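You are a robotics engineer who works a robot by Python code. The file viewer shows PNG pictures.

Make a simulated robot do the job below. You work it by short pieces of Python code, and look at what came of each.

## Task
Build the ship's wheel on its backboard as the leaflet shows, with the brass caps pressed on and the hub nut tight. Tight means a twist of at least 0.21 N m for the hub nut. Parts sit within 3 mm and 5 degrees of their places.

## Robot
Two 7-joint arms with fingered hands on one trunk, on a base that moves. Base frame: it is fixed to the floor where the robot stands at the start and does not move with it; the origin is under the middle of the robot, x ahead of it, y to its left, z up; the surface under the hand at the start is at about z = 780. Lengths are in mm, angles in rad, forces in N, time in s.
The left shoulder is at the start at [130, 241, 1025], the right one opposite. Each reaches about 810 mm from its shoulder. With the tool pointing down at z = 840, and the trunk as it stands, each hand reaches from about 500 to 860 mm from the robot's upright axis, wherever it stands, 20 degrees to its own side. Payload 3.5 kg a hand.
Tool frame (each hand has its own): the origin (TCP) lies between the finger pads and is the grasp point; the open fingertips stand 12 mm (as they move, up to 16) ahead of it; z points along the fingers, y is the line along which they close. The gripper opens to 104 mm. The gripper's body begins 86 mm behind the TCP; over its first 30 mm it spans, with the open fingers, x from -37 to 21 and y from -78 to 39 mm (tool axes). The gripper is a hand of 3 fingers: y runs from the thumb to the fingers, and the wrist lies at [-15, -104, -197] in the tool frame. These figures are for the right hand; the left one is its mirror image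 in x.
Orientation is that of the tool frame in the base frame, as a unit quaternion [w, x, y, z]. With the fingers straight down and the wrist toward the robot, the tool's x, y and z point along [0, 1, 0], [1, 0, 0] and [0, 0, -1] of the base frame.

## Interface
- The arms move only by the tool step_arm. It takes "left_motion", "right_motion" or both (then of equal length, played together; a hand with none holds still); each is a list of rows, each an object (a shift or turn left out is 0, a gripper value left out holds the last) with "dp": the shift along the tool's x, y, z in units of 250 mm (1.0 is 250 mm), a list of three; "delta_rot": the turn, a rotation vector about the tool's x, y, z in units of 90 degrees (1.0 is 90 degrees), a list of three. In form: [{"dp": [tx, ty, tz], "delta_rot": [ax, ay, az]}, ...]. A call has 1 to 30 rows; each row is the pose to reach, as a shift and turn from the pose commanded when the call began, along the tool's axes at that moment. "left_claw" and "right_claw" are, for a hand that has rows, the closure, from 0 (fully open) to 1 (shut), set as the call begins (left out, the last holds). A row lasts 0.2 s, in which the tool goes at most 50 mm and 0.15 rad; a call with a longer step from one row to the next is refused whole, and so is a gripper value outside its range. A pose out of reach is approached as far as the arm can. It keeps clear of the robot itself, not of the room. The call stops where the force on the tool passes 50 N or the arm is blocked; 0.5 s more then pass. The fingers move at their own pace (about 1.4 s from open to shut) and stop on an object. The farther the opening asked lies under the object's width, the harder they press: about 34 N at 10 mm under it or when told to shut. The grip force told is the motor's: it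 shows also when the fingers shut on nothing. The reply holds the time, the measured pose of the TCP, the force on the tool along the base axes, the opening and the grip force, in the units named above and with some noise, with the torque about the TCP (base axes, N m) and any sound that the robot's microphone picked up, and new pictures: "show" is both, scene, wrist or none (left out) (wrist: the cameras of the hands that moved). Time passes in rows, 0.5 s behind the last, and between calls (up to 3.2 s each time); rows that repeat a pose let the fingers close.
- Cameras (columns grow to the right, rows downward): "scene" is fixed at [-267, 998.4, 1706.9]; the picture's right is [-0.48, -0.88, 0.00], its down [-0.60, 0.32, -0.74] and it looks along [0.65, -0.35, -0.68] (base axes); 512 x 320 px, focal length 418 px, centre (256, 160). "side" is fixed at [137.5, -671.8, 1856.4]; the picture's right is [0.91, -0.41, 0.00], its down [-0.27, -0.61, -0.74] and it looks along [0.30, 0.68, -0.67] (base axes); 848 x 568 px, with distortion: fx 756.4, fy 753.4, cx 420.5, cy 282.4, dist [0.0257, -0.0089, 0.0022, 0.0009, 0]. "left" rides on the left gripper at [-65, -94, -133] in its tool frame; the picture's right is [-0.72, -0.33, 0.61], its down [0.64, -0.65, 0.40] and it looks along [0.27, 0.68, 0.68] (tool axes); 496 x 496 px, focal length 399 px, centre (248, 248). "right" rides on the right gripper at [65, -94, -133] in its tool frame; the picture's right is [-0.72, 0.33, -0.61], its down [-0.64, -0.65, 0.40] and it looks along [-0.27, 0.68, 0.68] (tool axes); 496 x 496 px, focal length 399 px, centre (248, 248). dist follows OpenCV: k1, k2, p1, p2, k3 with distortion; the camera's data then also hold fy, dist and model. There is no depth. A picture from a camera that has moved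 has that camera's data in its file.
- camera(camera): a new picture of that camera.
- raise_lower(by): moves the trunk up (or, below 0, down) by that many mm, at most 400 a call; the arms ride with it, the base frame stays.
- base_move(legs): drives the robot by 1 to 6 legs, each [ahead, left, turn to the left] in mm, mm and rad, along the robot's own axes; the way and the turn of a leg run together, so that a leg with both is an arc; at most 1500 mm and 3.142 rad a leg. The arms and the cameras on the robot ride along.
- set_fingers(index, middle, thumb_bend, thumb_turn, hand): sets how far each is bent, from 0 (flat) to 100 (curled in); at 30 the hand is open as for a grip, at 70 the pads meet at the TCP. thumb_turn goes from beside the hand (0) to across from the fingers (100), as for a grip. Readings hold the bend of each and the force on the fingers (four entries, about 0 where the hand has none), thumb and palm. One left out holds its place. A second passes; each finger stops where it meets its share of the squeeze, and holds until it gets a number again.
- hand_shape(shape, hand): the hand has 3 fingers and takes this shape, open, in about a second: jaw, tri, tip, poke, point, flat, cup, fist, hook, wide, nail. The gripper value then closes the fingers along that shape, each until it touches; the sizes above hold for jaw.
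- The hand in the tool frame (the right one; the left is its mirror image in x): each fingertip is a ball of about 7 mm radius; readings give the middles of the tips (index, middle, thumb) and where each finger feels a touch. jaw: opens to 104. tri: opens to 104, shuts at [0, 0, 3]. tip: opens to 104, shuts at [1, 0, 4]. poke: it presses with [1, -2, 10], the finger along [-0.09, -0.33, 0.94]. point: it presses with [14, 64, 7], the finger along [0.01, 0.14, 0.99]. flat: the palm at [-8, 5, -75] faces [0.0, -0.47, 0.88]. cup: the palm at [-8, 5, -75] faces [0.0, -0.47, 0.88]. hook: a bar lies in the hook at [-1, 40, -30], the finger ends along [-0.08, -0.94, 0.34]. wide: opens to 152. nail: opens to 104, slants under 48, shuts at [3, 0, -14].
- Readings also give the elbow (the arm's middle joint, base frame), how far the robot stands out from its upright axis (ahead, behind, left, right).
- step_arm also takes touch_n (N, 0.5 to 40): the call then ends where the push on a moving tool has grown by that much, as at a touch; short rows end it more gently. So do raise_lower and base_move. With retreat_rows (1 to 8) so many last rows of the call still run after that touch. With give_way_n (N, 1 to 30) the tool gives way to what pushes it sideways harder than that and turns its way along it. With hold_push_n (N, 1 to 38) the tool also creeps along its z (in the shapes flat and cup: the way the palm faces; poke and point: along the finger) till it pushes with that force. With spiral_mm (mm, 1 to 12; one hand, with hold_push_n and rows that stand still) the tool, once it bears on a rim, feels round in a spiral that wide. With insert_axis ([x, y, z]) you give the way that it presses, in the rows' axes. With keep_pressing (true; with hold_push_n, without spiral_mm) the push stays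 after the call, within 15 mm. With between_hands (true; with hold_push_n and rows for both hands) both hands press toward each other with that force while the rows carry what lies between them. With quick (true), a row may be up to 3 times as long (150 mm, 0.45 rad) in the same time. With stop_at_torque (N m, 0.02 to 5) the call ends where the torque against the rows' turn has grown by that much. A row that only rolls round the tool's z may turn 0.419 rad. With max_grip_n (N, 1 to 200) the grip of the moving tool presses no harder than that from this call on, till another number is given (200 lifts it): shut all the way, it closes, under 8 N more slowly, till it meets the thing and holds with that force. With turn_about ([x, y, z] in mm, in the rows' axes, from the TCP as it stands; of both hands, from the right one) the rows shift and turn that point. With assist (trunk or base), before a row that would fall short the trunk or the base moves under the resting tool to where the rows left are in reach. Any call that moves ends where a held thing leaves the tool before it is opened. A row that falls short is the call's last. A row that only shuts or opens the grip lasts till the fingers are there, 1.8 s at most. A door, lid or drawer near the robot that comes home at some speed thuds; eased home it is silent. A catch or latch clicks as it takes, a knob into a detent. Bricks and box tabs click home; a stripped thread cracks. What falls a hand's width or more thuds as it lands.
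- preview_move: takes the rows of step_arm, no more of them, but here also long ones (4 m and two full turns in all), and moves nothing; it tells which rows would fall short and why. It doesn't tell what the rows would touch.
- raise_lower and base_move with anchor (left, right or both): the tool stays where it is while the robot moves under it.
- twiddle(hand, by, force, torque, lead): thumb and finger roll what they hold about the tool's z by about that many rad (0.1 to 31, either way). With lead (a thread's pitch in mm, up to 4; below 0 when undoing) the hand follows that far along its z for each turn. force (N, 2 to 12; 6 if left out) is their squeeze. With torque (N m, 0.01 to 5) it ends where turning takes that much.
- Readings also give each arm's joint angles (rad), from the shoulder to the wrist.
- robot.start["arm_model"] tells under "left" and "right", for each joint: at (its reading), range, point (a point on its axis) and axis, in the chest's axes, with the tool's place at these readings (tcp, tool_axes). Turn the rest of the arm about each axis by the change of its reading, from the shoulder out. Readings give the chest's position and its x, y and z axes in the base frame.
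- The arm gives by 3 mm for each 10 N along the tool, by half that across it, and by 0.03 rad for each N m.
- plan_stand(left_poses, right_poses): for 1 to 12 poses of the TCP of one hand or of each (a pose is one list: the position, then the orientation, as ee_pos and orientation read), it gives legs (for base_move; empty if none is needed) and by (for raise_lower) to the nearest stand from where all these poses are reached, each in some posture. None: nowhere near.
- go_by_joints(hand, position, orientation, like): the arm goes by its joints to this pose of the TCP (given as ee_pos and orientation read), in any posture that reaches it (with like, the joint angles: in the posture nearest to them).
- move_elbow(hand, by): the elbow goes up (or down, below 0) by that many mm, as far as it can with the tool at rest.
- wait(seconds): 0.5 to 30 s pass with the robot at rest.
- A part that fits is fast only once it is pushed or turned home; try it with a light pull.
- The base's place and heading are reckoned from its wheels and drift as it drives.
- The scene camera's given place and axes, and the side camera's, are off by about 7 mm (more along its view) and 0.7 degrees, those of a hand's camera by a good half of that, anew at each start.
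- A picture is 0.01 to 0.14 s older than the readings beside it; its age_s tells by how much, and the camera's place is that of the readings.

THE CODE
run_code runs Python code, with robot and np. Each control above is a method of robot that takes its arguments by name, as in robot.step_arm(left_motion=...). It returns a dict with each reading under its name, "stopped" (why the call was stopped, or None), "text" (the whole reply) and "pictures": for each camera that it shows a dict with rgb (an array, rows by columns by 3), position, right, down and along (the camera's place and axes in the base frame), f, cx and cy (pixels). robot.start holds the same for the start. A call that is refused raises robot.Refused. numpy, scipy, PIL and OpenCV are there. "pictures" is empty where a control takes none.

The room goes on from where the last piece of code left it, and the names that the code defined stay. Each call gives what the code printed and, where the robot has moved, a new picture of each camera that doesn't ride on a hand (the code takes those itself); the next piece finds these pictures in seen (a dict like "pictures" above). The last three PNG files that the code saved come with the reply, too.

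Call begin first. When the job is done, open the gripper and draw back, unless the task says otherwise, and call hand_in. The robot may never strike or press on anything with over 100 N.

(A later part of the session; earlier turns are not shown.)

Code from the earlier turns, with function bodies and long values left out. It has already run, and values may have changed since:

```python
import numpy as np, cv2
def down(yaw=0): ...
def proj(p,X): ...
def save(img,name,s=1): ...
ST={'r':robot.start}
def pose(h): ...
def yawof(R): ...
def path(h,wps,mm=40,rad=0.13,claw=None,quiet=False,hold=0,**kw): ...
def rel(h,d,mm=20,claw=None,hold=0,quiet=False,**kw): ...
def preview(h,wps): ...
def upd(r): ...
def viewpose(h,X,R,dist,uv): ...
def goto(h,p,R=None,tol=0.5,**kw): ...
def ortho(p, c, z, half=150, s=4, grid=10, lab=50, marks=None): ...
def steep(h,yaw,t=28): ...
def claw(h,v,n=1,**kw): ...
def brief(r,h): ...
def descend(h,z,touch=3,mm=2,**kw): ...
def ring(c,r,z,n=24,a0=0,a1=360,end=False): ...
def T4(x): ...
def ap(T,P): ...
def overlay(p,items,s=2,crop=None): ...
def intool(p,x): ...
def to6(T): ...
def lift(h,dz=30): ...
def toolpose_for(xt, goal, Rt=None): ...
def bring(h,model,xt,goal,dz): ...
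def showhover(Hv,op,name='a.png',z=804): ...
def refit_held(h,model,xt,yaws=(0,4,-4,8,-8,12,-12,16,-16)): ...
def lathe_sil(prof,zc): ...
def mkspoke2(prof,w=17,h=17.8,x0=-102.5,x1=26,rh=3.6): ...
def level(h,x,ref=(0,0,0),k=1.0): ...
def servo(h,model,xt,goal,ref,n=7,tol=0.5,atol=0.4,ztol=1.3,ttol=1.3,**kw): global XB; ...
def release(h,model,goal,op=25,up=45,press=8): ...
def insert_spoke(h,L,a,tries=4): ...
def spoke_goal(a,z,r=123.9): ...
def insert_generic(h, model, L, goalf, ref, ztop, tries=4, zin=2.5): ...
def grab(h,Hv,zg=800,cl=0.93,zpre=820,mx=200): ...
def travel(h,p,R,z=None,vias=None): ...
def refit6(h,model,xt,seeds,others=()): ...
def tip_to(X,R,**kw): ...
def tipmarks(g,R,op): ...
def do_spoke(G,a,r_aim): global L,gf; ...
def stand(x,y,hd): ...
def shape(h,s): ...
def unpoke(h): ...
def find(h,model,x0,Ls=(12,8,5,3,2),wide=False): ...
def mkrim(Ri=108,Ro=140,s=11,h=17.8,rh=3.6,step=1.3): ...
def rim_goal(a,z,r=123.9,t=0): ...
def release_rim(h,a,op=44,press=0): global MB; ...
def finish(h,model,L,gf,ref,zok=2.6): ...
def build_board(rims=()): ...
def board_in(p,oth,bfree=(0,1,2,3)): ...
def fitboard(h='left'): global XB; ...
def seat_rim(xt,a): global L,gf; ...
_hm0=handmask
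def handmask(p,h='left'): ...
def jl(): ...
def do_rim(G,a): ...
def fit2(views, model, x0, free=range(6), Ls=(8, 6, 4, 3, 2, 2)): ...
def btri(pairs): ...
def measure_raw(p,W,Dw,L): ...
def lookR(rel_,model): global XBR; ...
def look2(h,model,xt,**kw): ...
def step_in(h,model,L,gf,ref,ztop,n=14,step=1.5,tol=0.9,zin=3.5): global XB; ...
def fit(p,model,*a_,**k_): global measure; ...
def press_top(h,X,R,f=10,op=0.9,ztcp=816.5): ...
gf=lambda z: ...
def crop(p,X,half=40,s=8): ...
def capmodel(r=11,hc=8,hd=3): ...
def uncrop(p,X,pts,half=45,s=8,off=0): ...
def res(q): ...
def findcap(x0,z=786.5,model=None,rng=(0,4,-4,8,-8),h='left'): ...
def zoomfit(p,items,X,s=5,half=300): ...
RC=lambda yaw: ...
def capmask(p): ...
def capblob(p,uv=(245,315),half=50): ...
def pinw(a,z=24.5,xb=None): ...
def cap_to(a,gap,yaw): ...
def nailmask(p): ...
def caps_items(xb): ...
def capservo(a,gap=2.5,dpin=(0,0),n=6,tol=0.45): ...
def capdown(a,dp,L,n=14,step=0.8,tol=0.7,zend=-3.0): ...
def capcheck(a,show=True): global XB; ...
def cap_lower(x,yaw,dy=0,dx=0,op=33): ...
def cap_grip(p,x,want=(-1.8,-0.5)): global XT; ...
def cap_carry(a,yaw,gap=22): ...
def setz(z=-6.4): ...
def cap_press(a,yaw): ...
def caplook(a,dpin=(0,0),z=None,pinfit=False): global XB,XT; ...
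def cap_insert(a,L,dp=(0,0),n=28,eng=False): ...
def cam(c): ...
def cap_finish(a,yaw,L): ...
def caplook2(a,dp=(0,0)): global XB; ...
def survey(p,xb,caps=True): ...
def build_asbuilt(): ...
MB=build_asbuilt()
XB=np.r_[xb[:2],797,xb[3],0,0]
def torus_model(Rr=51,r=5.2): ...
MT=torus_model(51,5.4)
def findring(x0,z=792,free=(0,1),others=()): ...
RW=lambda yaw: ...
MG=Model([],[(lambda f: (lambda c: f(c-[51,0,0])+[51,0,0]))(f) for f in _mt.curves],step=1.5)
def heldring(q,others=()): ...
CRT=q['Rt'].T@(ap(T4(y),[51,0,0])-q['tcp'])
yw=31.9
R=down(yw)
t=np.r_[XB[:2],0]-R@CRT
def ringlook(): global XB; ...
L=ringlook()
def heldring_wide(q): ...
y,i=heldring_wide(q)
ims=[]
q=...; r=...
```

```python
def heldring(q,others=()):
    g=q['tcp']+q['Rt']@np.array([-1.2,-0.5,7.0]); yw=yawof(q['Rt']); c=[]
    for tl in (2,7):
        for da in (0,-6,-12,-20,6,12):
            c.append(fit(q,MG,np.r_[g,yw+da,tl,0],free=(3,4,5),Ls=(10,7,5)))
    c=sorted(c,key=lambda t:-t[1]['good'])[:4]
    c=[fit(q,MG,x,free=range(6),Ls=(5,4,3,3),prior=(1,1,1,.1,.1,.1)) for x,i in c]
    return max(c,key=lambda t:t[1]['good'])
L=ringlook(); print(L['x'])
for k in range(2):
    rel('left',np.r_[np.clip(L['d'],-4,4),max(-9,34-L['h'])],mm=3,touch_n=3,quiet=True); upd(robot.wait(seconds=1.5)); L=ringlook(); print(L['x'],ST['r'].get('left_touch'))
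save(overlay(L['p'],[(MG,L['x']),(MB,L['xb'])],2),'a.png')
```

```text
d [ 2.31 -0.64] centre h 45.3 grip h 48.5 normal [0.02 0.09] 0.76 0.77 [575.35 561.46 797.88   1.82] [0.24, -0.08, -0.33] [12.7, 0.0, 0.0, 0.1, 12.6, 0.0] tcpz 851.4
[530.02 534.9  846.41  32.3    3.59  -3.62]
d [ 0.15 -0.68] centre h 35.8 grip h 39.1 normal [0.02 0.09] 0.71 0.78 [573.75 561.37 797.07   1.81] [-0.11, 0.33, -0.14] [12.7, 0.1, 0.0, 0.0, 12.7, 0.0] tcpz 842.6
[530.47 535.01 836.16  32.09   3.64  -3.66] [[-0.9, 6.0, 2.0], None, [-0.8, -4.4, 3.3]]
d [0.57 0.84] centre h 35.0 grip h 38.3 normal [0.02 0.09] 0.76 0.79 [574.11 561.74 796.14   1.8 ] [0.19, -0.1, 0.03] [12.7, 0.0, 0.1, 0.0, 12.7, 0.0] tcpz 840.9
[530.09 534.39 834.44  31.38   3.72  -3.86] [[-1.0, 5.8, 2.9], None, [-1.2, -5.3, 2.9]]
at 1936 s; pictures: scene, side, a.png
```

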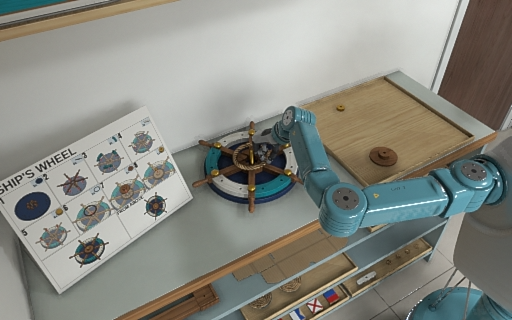

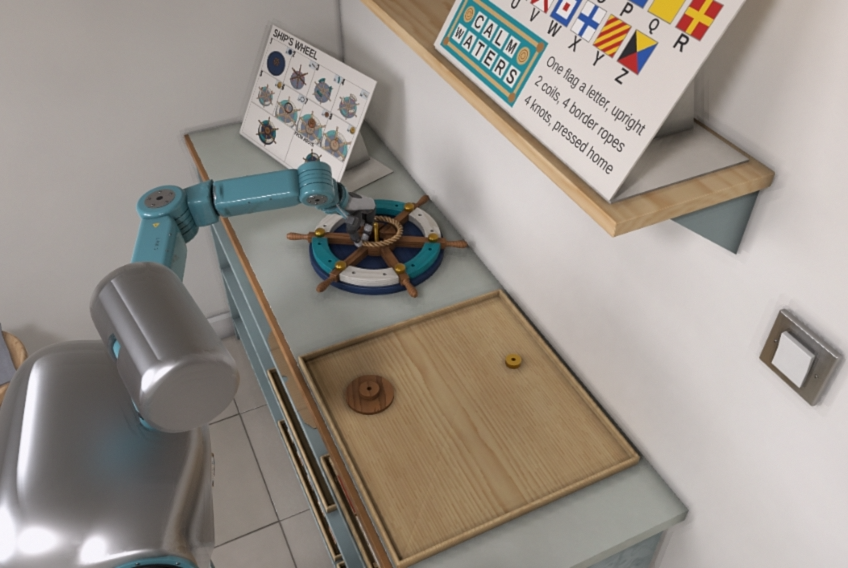

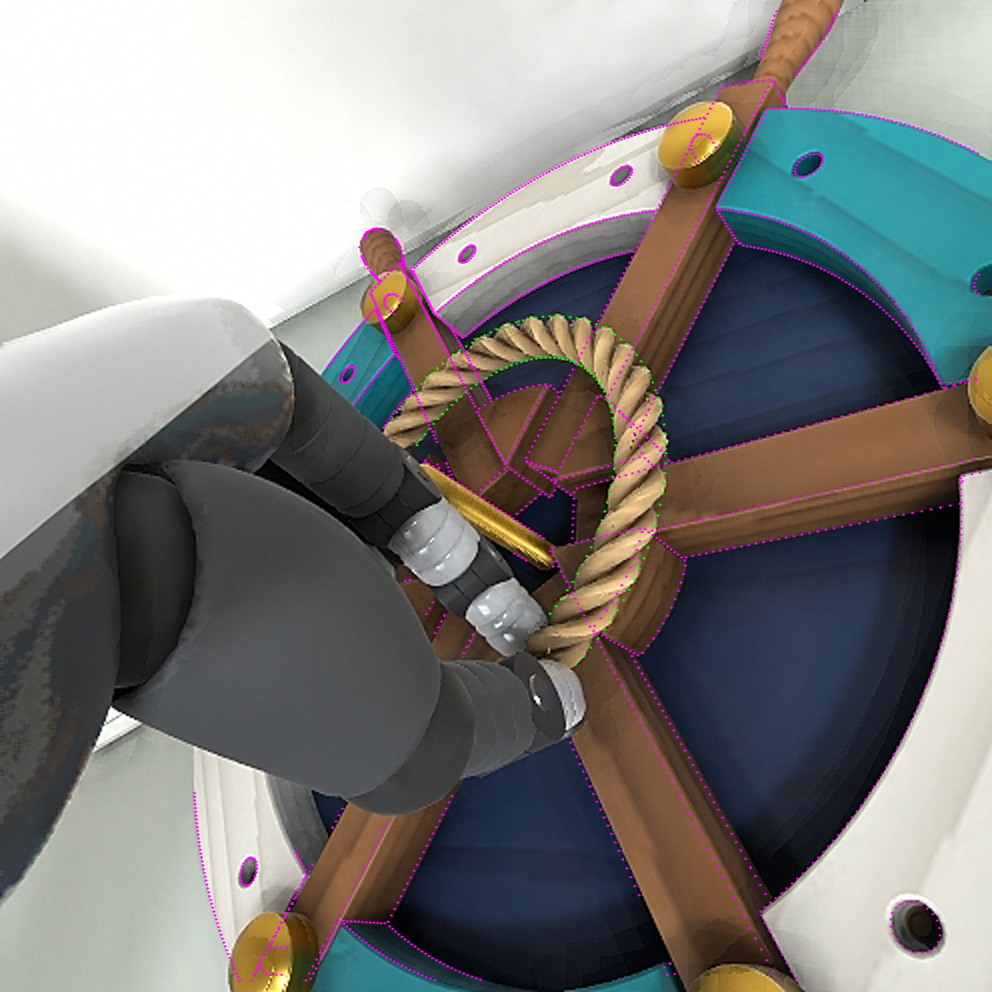

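```python
for k in range(7):
    F=np.array(ST['r']['left_mean force'])
    if F[2]>1.2 or np.hypot(*F[:2])>2 or pose('left')[0][2]<826.3: break
    rel('left',np.r_[np.clip(L['d']*0.5,-1,1),-2.6],mm=3,hold=1,quiet=True); L=ringlook(); print(L['x'],ST['r'].get('left_touch'))
save(overlay(L['p'],[(MG,L['x']),(MB,L['xb'])],2),'a.png')
```

```text
d [0.16 0.45] centre h 31.4 grip h 34.6 normal [0.02 0.09] 0.72 0.78 [575.05 561.37 796.39   1.72] [0.03, 0.39, -0.14] [12.7, 0.0, 0.0, 0.0, 12.7, 0.1] tcpz 837.6
[531.72 533.96 830.97  31.98   3.6   -3.71] [[-0.9, 6.2, 3.0], None, [-0.6, -4.8, 3.0]]
d [-1.1  -0.03] centre h 29.2 grip h 32.7 normal [0.03 0.08] 0.72 0.77 [574.35 562.46 796.88   1.79] [-0.23, -0.54, -0.09] [12.7, 0.0, 0.0, 0.0, 12.9, 0.0] tcpz 835.9
[532.4  535.36 829.54  32.22   3.9   -3.15] [[-1.1, 6.4, 3.1], None, [0.3, -5.5, 2.7]]
d [-0.76  0.49] centre h 27.8 grip h 30.6 normal [0.03 0.05] 0.73 0.78 [575.36 561.81 796.41   1.67] [-0.46, 0.12, -0.34] [12.8, 0.0, 0.0, 0.0, 12.9, 0.0] tcpz 833.4
[532.09 535.72 827.01  30.18   3.12  -1.67] [[-1.0, 5.6, 3.0], None, [0.7, -5.3, 3.0]]
d [-0.02  1.47] centre h 26.1 grip h 27.5 normal [0.01 0.03] 0.71 0.78 [574.3  561.61 796.29   1.89] [-0.52, 0.16, 0.08] [14.5, 0.0, 0.0, 0.0, 14.8, 0.1] tcpz 830.6
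[530.24 534.55 823.78  30.14   1.53  -1.05] [[-1.1, 5.4, 3.1], None, [0.5, -5.9, 1.7]]
d [-0.14  1.14] centre h 24.8 grip h 25.2 normal [0.   0.01] 0.71 0.76 [574.16 561.3  796.95   1.9 ] [-0.11, 0.11, 0.18] [15.1, 0.0, 0.1, 0.0, 15.3, 0.0] tcpz 828.6
[529.44 535.9  822.13  28.4    0.42  -0.5 ] [[-2.5, 5.0, 3.3], None, [-1.6, -6.2, 2.6]]
d [-0.03  0.6 ] centre h 24.6 grip h 24.8 normal [0. 0.] 0.72 0.76 [575.42 561.42 797.24   1.76] [-1.29, -1.03, 3.27] [14.7, 0.0, 0.1, 0.0, 18.5, 0.0] tcpz 827.4
[530.57 536.6  822.04  28.35   0.23  -0.12] [[-3.3, 5.3, 1.8], None, [-1.8, -6.9, 4.3]]
at 1943 s; pictures: scene, side, a.png
```

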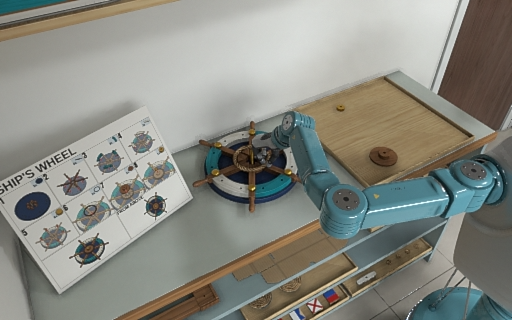

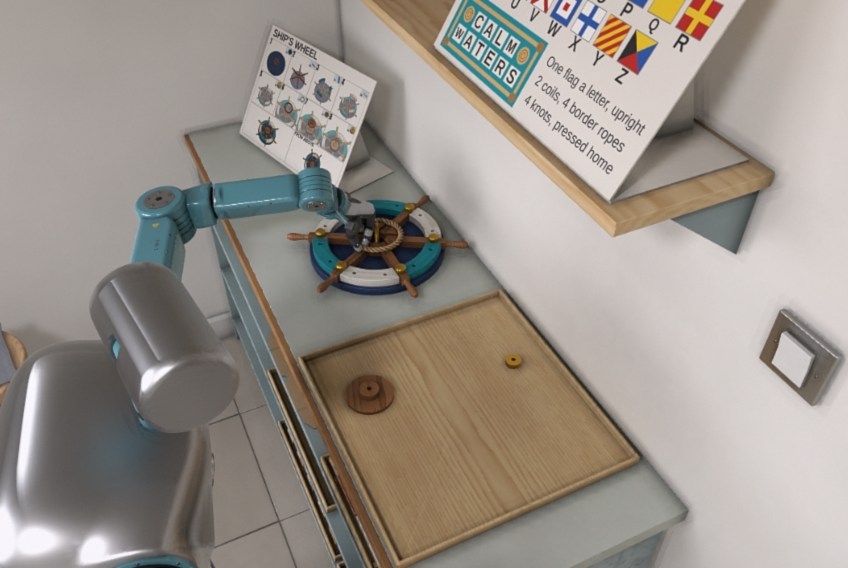

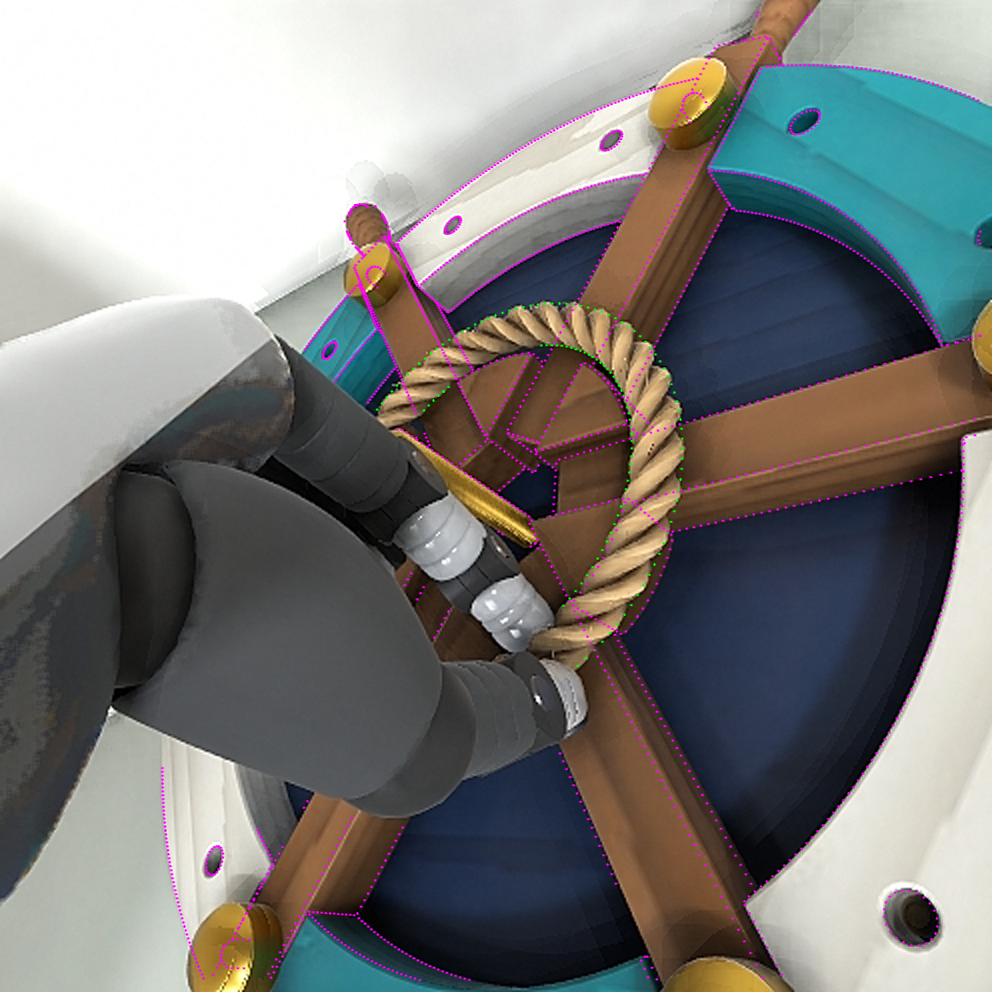

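```python
rel('left',(-0.3,-0.3,1.0),mm=2,hold=1,quiet=True)
r=claw('left',1-17/104,4); brief(r,'left'); print(r['left_fingertips'],r.get('left_touch'))
r=rel('left',(0,0,45),mm=3,touch_n=3)
C=np.r_[XB[:2],820]
R=steep('left',30,28); t=viewpose('left',C,R,280,(345,215)); t=t[0] if isinstance(t,tuple) else t; print(t)
goto('left',(520,535,900),down(31),mm=20); goto('left',t,R)
def topcheck(show='a.png'):
    global XB
    upd(robot.wait(seconds=0.7)); p=cam('left'); p['hand']='left'
    m=_hm0(p,'left').astype(np.uint8); uv=proj(p,ring(XB[:2],51,XB[2]+24,48)); cv2.fillPoly(m,[proj(p,ring(XB[:2],60,XB[2]+24,48)).round().astype(np.int32)],1); p2=dict(p); p2['mask']=m>0
    xb,i2=board_in(p2,caps_items(XB)); print('board',xb[:4],i2); XB=xb.copy()
    c=[fit(p,MT,np.r_[xb[:2]+[dx,dy],xb[2]+23.5,0,0,0],free=(0,1),Ls=(5,4,3,3)) for dx,dy in [(0,0),(2,0),(-2,0),(0,2),(0,-2)]]; x,i=max(c,key=lambda t:t[1]['good']); print('ring off',x[:2]-xb[:2],i)
    y,j=fit(p,MT,x,free=(0,1,2,4,5),Ls=(4,3,3)); print('free',y[:3]-xb[:3],y[4:],j)
    return p,x
p,x=topcheck()
save(overlay(p,[(MT,x)],2),'a.png'); save(ortho(p,XB,XB[2]+23,75,6,grid=0,marks=[ring(XB[:2],44,0,48),XB[:2]]),'b.png')
```

```text
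[l] t=1945 p=[529.9 538.2 827.1] yaw=31.8 z=[0.004, -0.005] F=[-0.5, 0.2, 0.6] T=[0.0, 0.0, -0.03] op=18.6 g=9.1 elb_z=999  
[[-0.9, 10.8, 2.0], [9.7, -3.7, -50.2], [-0.8, -11.4, 2.0]] [[-0.6, 6.4, 1.5], None, [-2.3, -8.4, 3.4]]
[l] t=1947 p=[529.8 537.2 834.4] yaw=32.0 z=[0.003, -0.004] F=[0.6, 0.4, 0.0] T=[0.0, -0.01, -0.02] op=18.9 g=0.0 elb_z=1004 STOP:stopped in row 5 (left hand): the held thing left the tool; the commanded pose is now the measured one 
[512.65 594.72 928.24]
board [574.49 560.81 798.25   1.91] {'n': 1620, 'good': 0.86, 'rms': 0.43}
ring off [1.94 0.61] {'n': 290, 'good': 0.53, 'rms': 0.59}
free [ 1.35  0.45 28.4 ] [ 2.62 -0.94] {'n': 290, 'good': 0.84, 'rms': 0.53}
at 1952 s; pictures: scene, side, a.png, b.png
```

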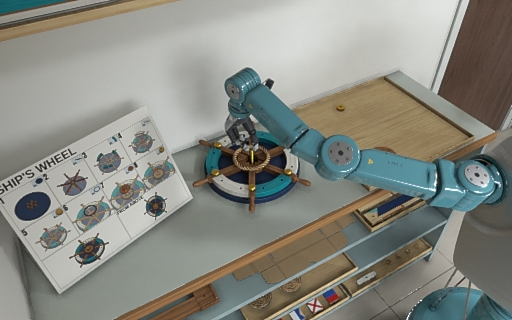

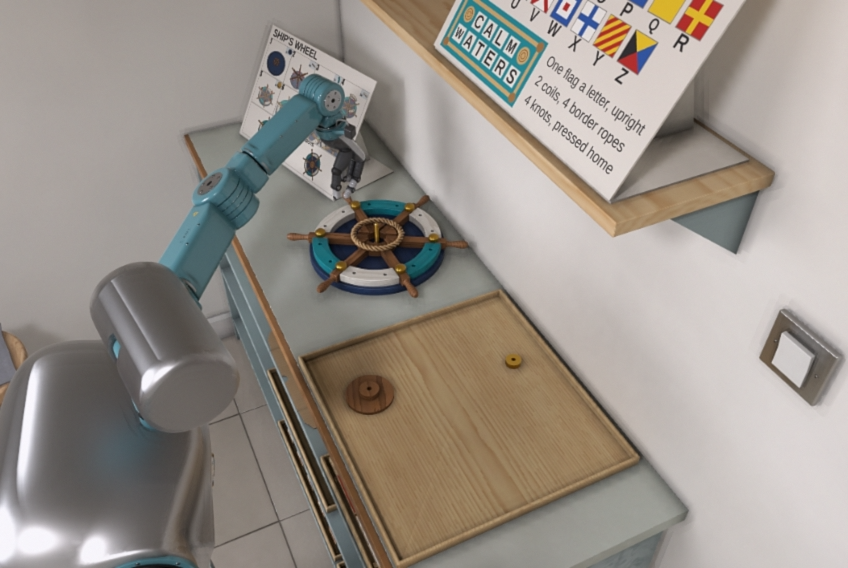

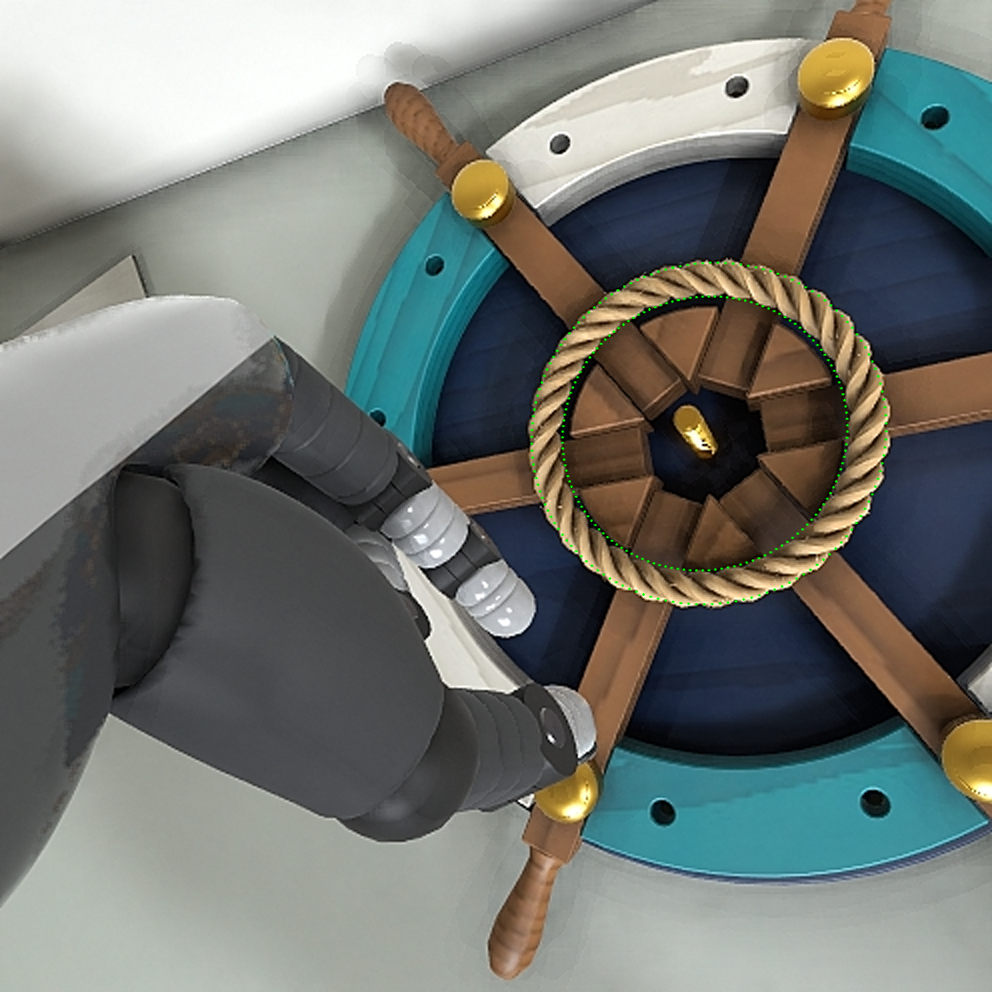

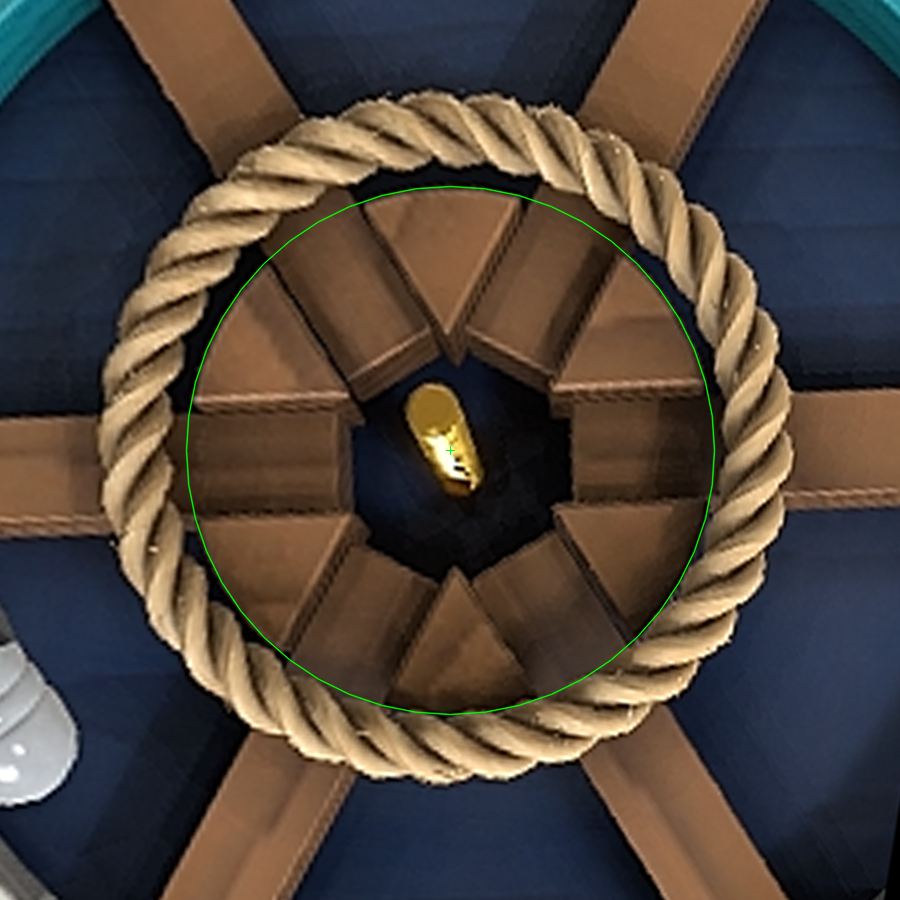

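```python
claw('left',1-21/104,4); print(ST['r']['left_fingertips'])
yw=31.9; R=down(yw); u=np.array([np.cos(np.radians(yw)),np.sin(np.radians(yw)),0])
goto('left',np.r_[XB[:2],880]-u*51,R,mm=15); goto('left',np.r_[XB[:2],850]-u*51,R,mm=8)
def ringnow():
    global XB
    upd(robot.wait(seconds=0.5)); p=cam('left'); p['hand']='left'
    m=_hm0(p,'left').astype(np.uint8); cv2.fillPoly(m,[proj(p,ring(XB[:2],60,XB[2]+24,48)).round().astype(np.int32)],1); p2=dict(p); p2['mask']=m>0
    xb,i2=board_in(p2,caps_items(XB)); XB=xb.copy()
    c=[fit(p,MT,np.r_[xb[:2]+[dx,0],xb[2]+h,0,tl,0],free=(0,1,2,4,5),Ls=(5,4,3,3)) for dx,h,tl in [(0,23.5,0),(1.5,26,2.6),(0,25,0),(1.5,28,0)]]; y,j=max(c,key=lambda t:t[1]['good'])
    tc=p['tcp']-xb[:3]; print('ring',y[:3]-xb[:3],y[4:],j['good'],'board',xb[:4],i2['good'],'tcp r %.1f side %.1f h %.1f'%(-tc@u,tc@[-u[1],u[0],0],tc[2]),ST['r']['left_mean force'],ST['r'].get('left_touch'))
    return p,y,tc
p,y,tc=ringnow()
save(overlay(p,[(MT,y)],2),'a.png')
```

```text
[[-0.4, 17.2, 3.3], [9.4, -4.8, -47.6], [0.2, -19.4, 3.7]]
ring [ 1.39  0.01 25.64] [ 1.64 -0.83] 0.78 board [574.98 559.56 796.52   1.89] 0.81 tcp r 51.2 side 0.8 h 53.3 [-0.02, -0.21, -0.08] None
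at 1958 s; pictures: scene, side, a.png
```

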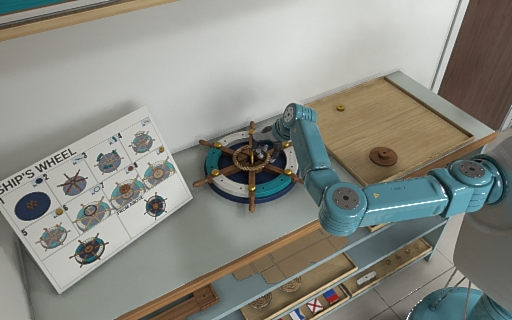

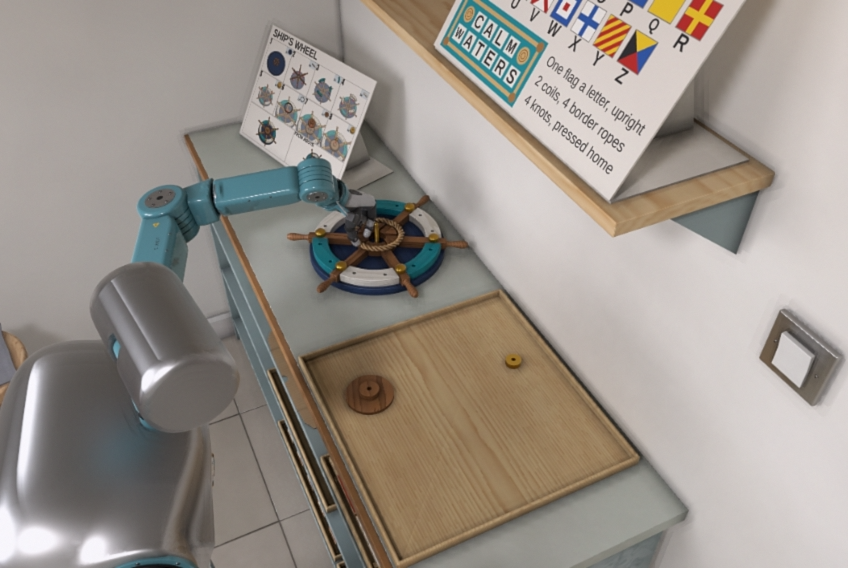

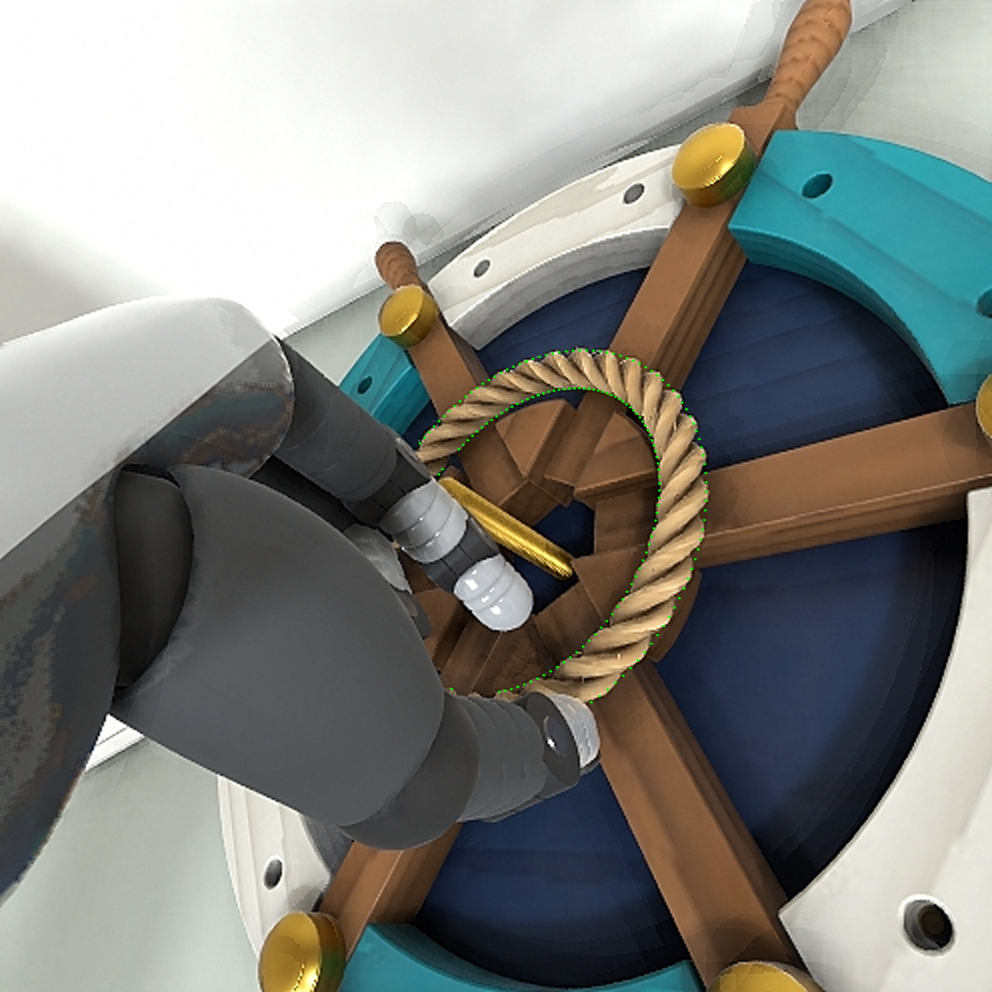

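```python
r=descend('left',XB[2]+34,touch=2.5,mm=2); p,y,tc=ringnow()
for k in range(7):
    F=np.array(ST['r']['left_mean force'])
    if np.hypot(*F[:2])>1.3 or (y[:2]-XB[:2])@u[:2]<0.1: break
    rel('left',-u*1.1,mm=2,hold=1,quiet=True); p,y,tc=ringnow()
save(overlay(p,[(MT,y)],2),'a.png')
```

```text
[l] t=1961 p=[530.5 533.7 829.3] yaw=31.7 z=[-0.001, 0.003] F=[-1.7, 0.7, -0.4] T=[0.0, 0.01, 0.0] op=22.4 g=0.0 elb_z=1005  
ring [ 0.81 -0.53 26.58] [ 2.11 -0.81] 0.75 board [574.   560.17 795.54   1.85] 0.79 tcp r 52.4 side 0.4 h 34.4 [0.14, -0.36, 0.04] None
ring [ 1.   -0.58 26.28] [ 2.05 -0.9 ] 0.76 board [574.07 560.99 796.09   1.77] 0.78 tcp r 53.7 side 0.7 h 33.3 [0.08, -0.21, 0.41] None
ring [ 0.02 -1.34 27.61] [ 2.42 -0.87] 0.76 board [574.13 560.99 796.05   1.77] 0.78 tcp r 53.6 side 0.7 h 33.3 [0.07, 0.45, -0.2] None
at 1963 s; pictures: scene, side, a.png
```

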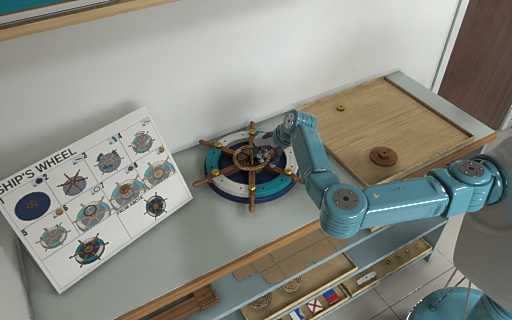

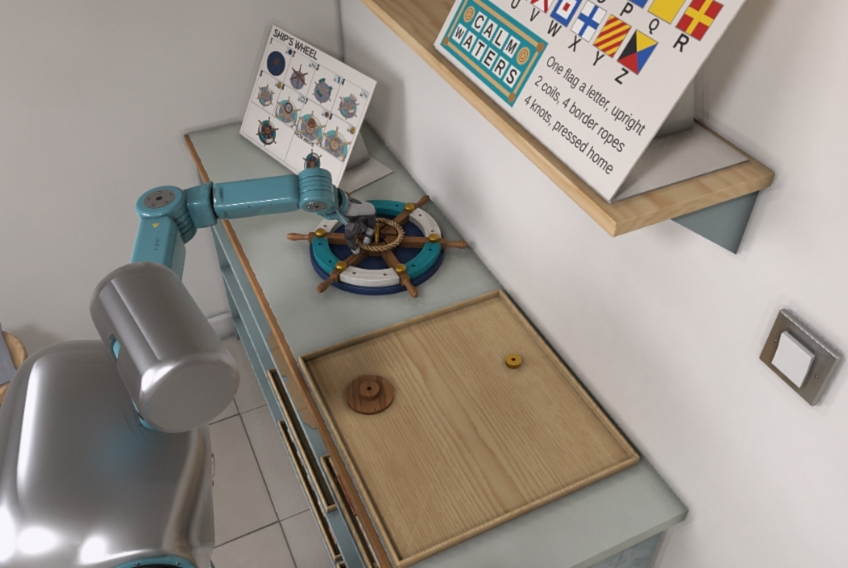

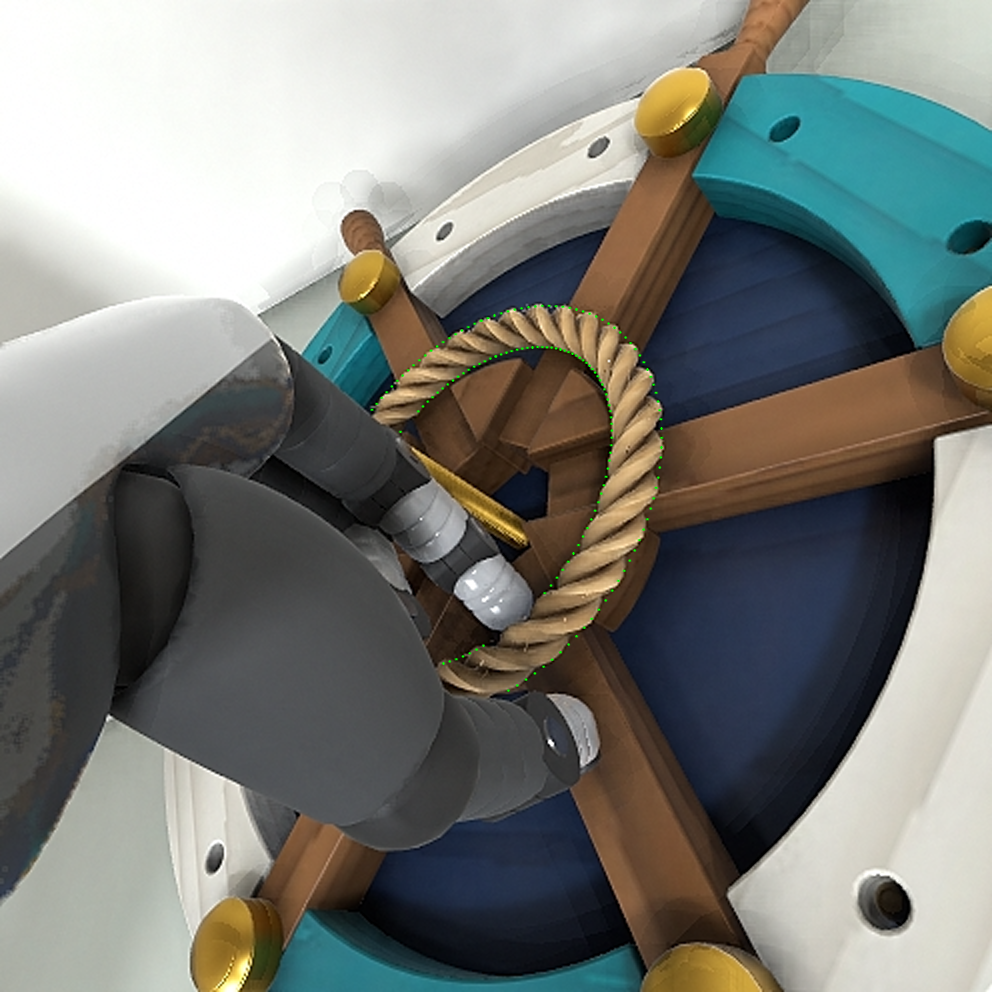

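```python
for k in range(5):
    F=np.array(ST['r']['left_mean force'])
    if np.hypot(*F[:2])>1.3 or np.hypot(*y[4:])<0.9 or -tc@u>57: break
    rel('left',-u*1.0,mm=2,hold=1,quiet=True); p,y,tc=ringnow()
save(overlay(p,[(MT,y)],2),'a.png')
```

```text
ring [ 0.91 -0.59 26.5 ] [ 2.09 -0.76] 0.76 board [574.42 560.75 796.83   1.83] 0.79 tcp r 55.0 side -0.3 h 33.4 [0.11, 0.4, -0.24] None
ring [ 0.58 -0.34 23.17] [-0.66 -0.1 ] 0.7 board [575.17 560.6  796.7    1.8 ] 0.79 tcp r 55.7 side -0.2 h 33.3 [-0.34, -0.03, -0.05] None
at 1965 s; pictures: scene, side, a.png
```

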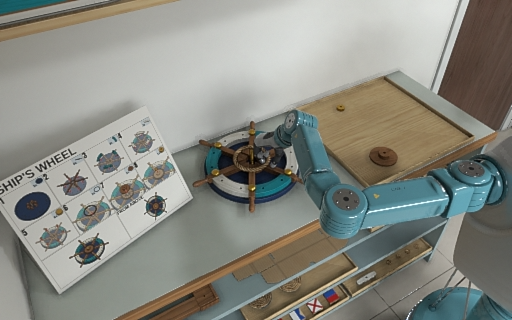

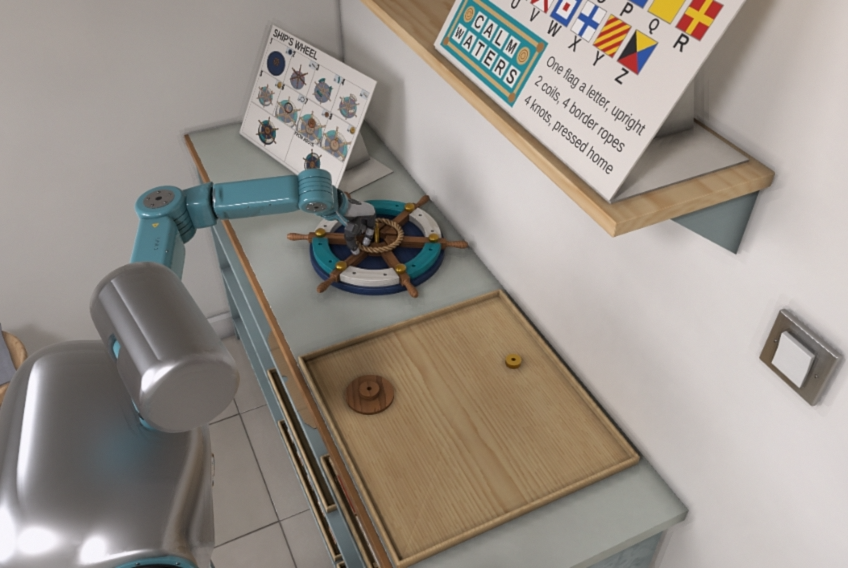

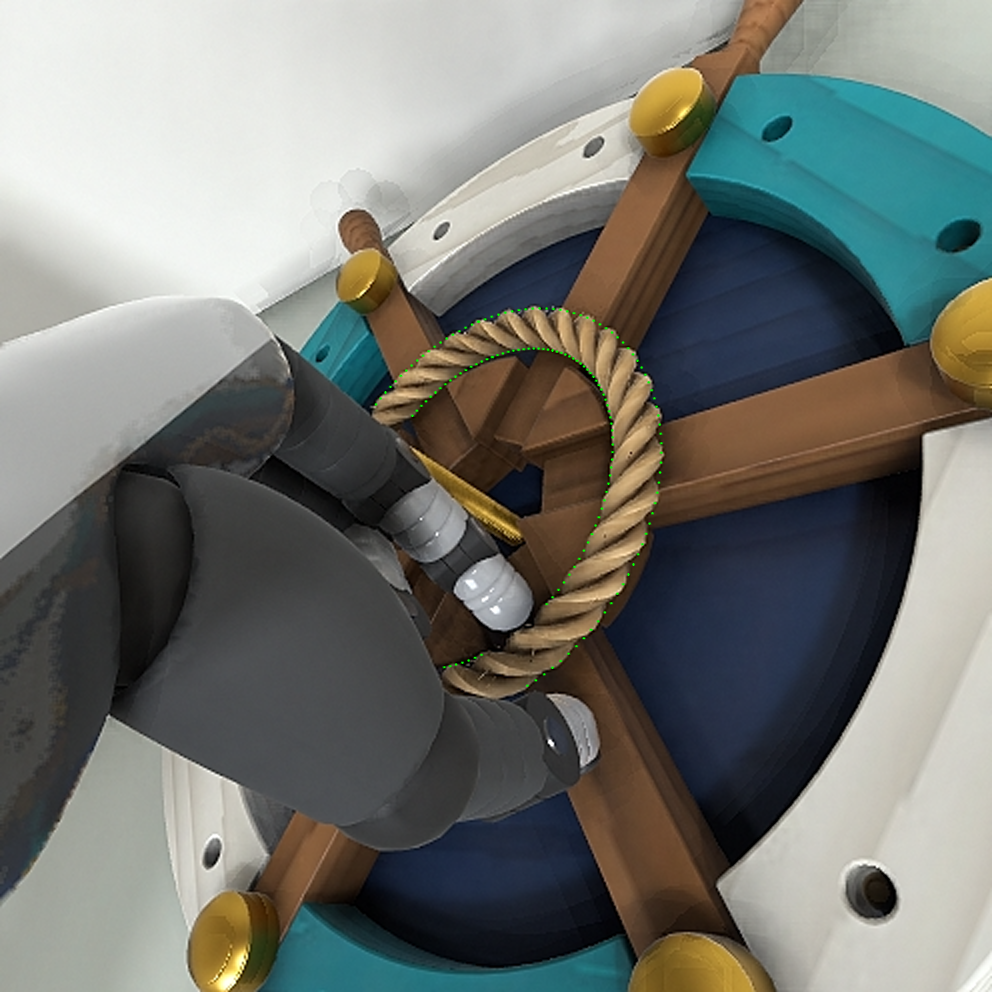

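```python
rel('left',u*3.8,mm=2,hold=1,quiet=True); r=rel('left',(0,0,45),mm=3,touch_n=3)
goto('left',(520,535,900),down(31),mm=20)
R=steep('left',30,28); t=viewpose('left',C,R,280,(345,215)); t=t[0] if isinstance(t,tuple) else t; goto('left',t,R)
p,x=topcheck()
save(ortho(p,XB,XB[2]+23,75,6,grid=0,marks=[ring(XB[:2],44,0,48),XB[:2]]),'b.png')
```

```text
[l] t=1970 p=[530.6 534.6 873.9] yaw=31.7 z=[-0.001, 0.003] F=[-0.3, 0.2, -0.1] T=[-0.05, 0.0, 0.01] op=22.4 g=0.0 elb_z=1009  
board [573.94 560.75 797.71   1.91] {'n': 1637, 'good': 0.85, 'rms': 0.42}
ring off [1.08 0.28] {'n': 290, 'good': 0.62, 'rms': 0.56}
free [ 0.53 -0.05 26.02] [0.34 0.49] {'n': 290, 'good': 0.82, 'rms': 0.53}
at 1975 s; pictures: scene, side, b.png
```

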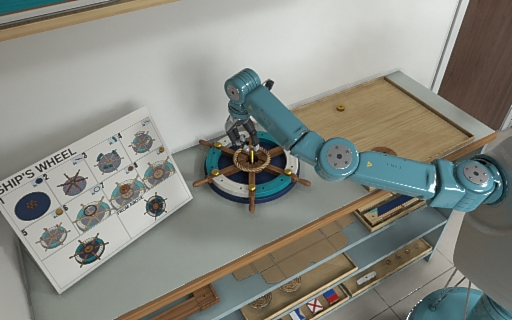

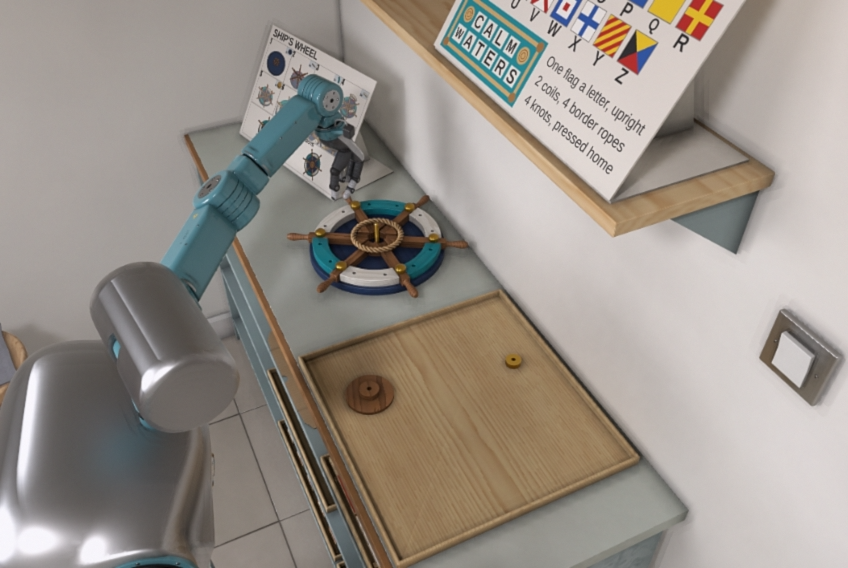

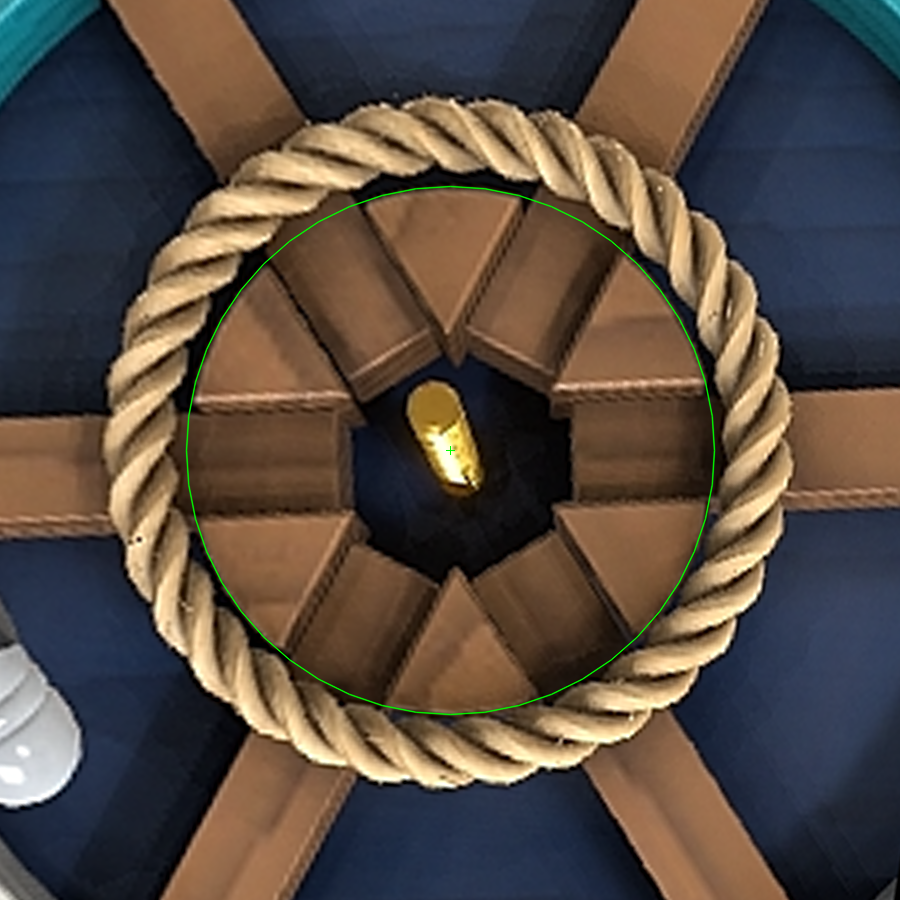

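```python
path('left',[((510,400,930),down(10))],quiet=True)
claw('left',0.2,4); t=shape('left','jaw'); claw('left',0.5,3)
CD=np.array([406,174,797.]); PD=[]
for R,dist,uv in [(steep('left',-20,20),235,(355,240)),(down(-50),215,(370,260))]:
    t=viewpose('left',CD,R,dist,uv); t=t[0] if isinstance(t,tuple) else t; tx=preview('left',[(t,R)])['text']; print(t,tx[:200])
```

```text
jaw [30.0, 30.0, 34.0, 97.0] [[-6.0, 58.9, 3.1], [11.2, 59.5, 3.8], [-0.7, -59.8, 1.5]] [0.0, 0.1, 0.0, 0.0, 0.0, 0.0]
[402.49 232.   862.42] every row is in reach
left fingertips at the last pose, as now bent (base frame): [[429.0, 215.0, 845.0], [434.0, 231.0, 844.0], [372.0, 242.0, 868.0]]
[430.5  223.38 844.39] every row is in reach
left fingertips at the last pose, as now bent (base frame): [[448.0, 193.0, 837.0], [461.0, 204.0, 837.0], [409.0, 248.0, 838.0]]
at 1982 s; pictures: scene, side
```

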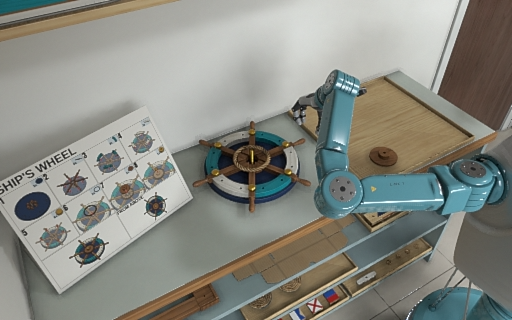

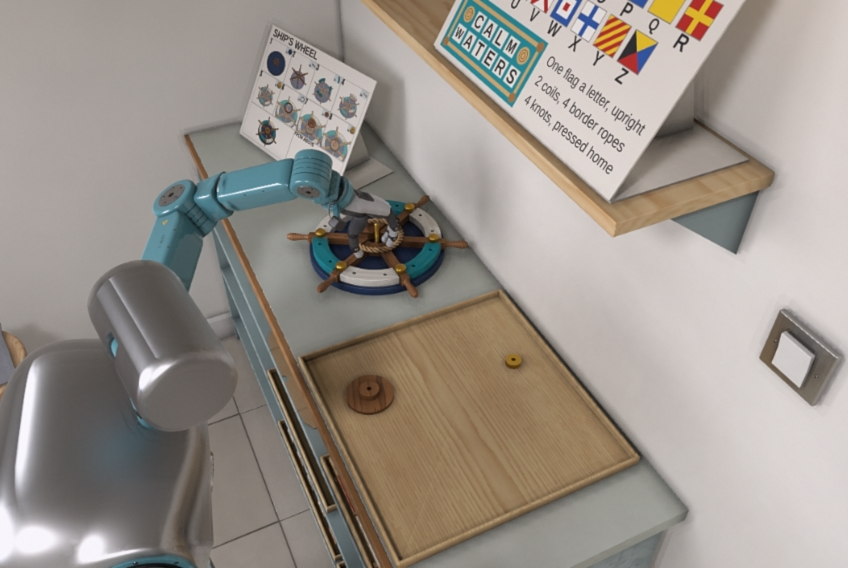

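```python
path('left',[((450,270,915),down(-20))],quiet=True)
for R,dist,uv in [(steep('left',-20,20),235,(355,240)),(down(-50),215,(370,260))]:
    t=viewpose('left',CD,R,dist,uv); t=t[0] if isinstance(t,tuple) else t; goto('left',t,R,mm=25); jl()
    upd(robot.wait(seconds=0.7)); p=cam('left'); p['hand']='left'; PD.append(p)
save(np.hstack([crop(p,CD,110,3.6) for p in PD]),'a.png')
save(np.hstack([ortho(p,CD,797,55,7) for p in PD]),'b.png')
```

```text
joint margins [1.11 1.37 1.38 0.29 1.3  0.39 2.14] elbow [263.3, 504.5, 1003.9]
joint margins [1.29 1.17 1.42 0.24 1.32 0.91 2.82] elbow [214.9, 536.8, 992.3]
at 1990 s; pictures: scene, side, a.png, b.png
```

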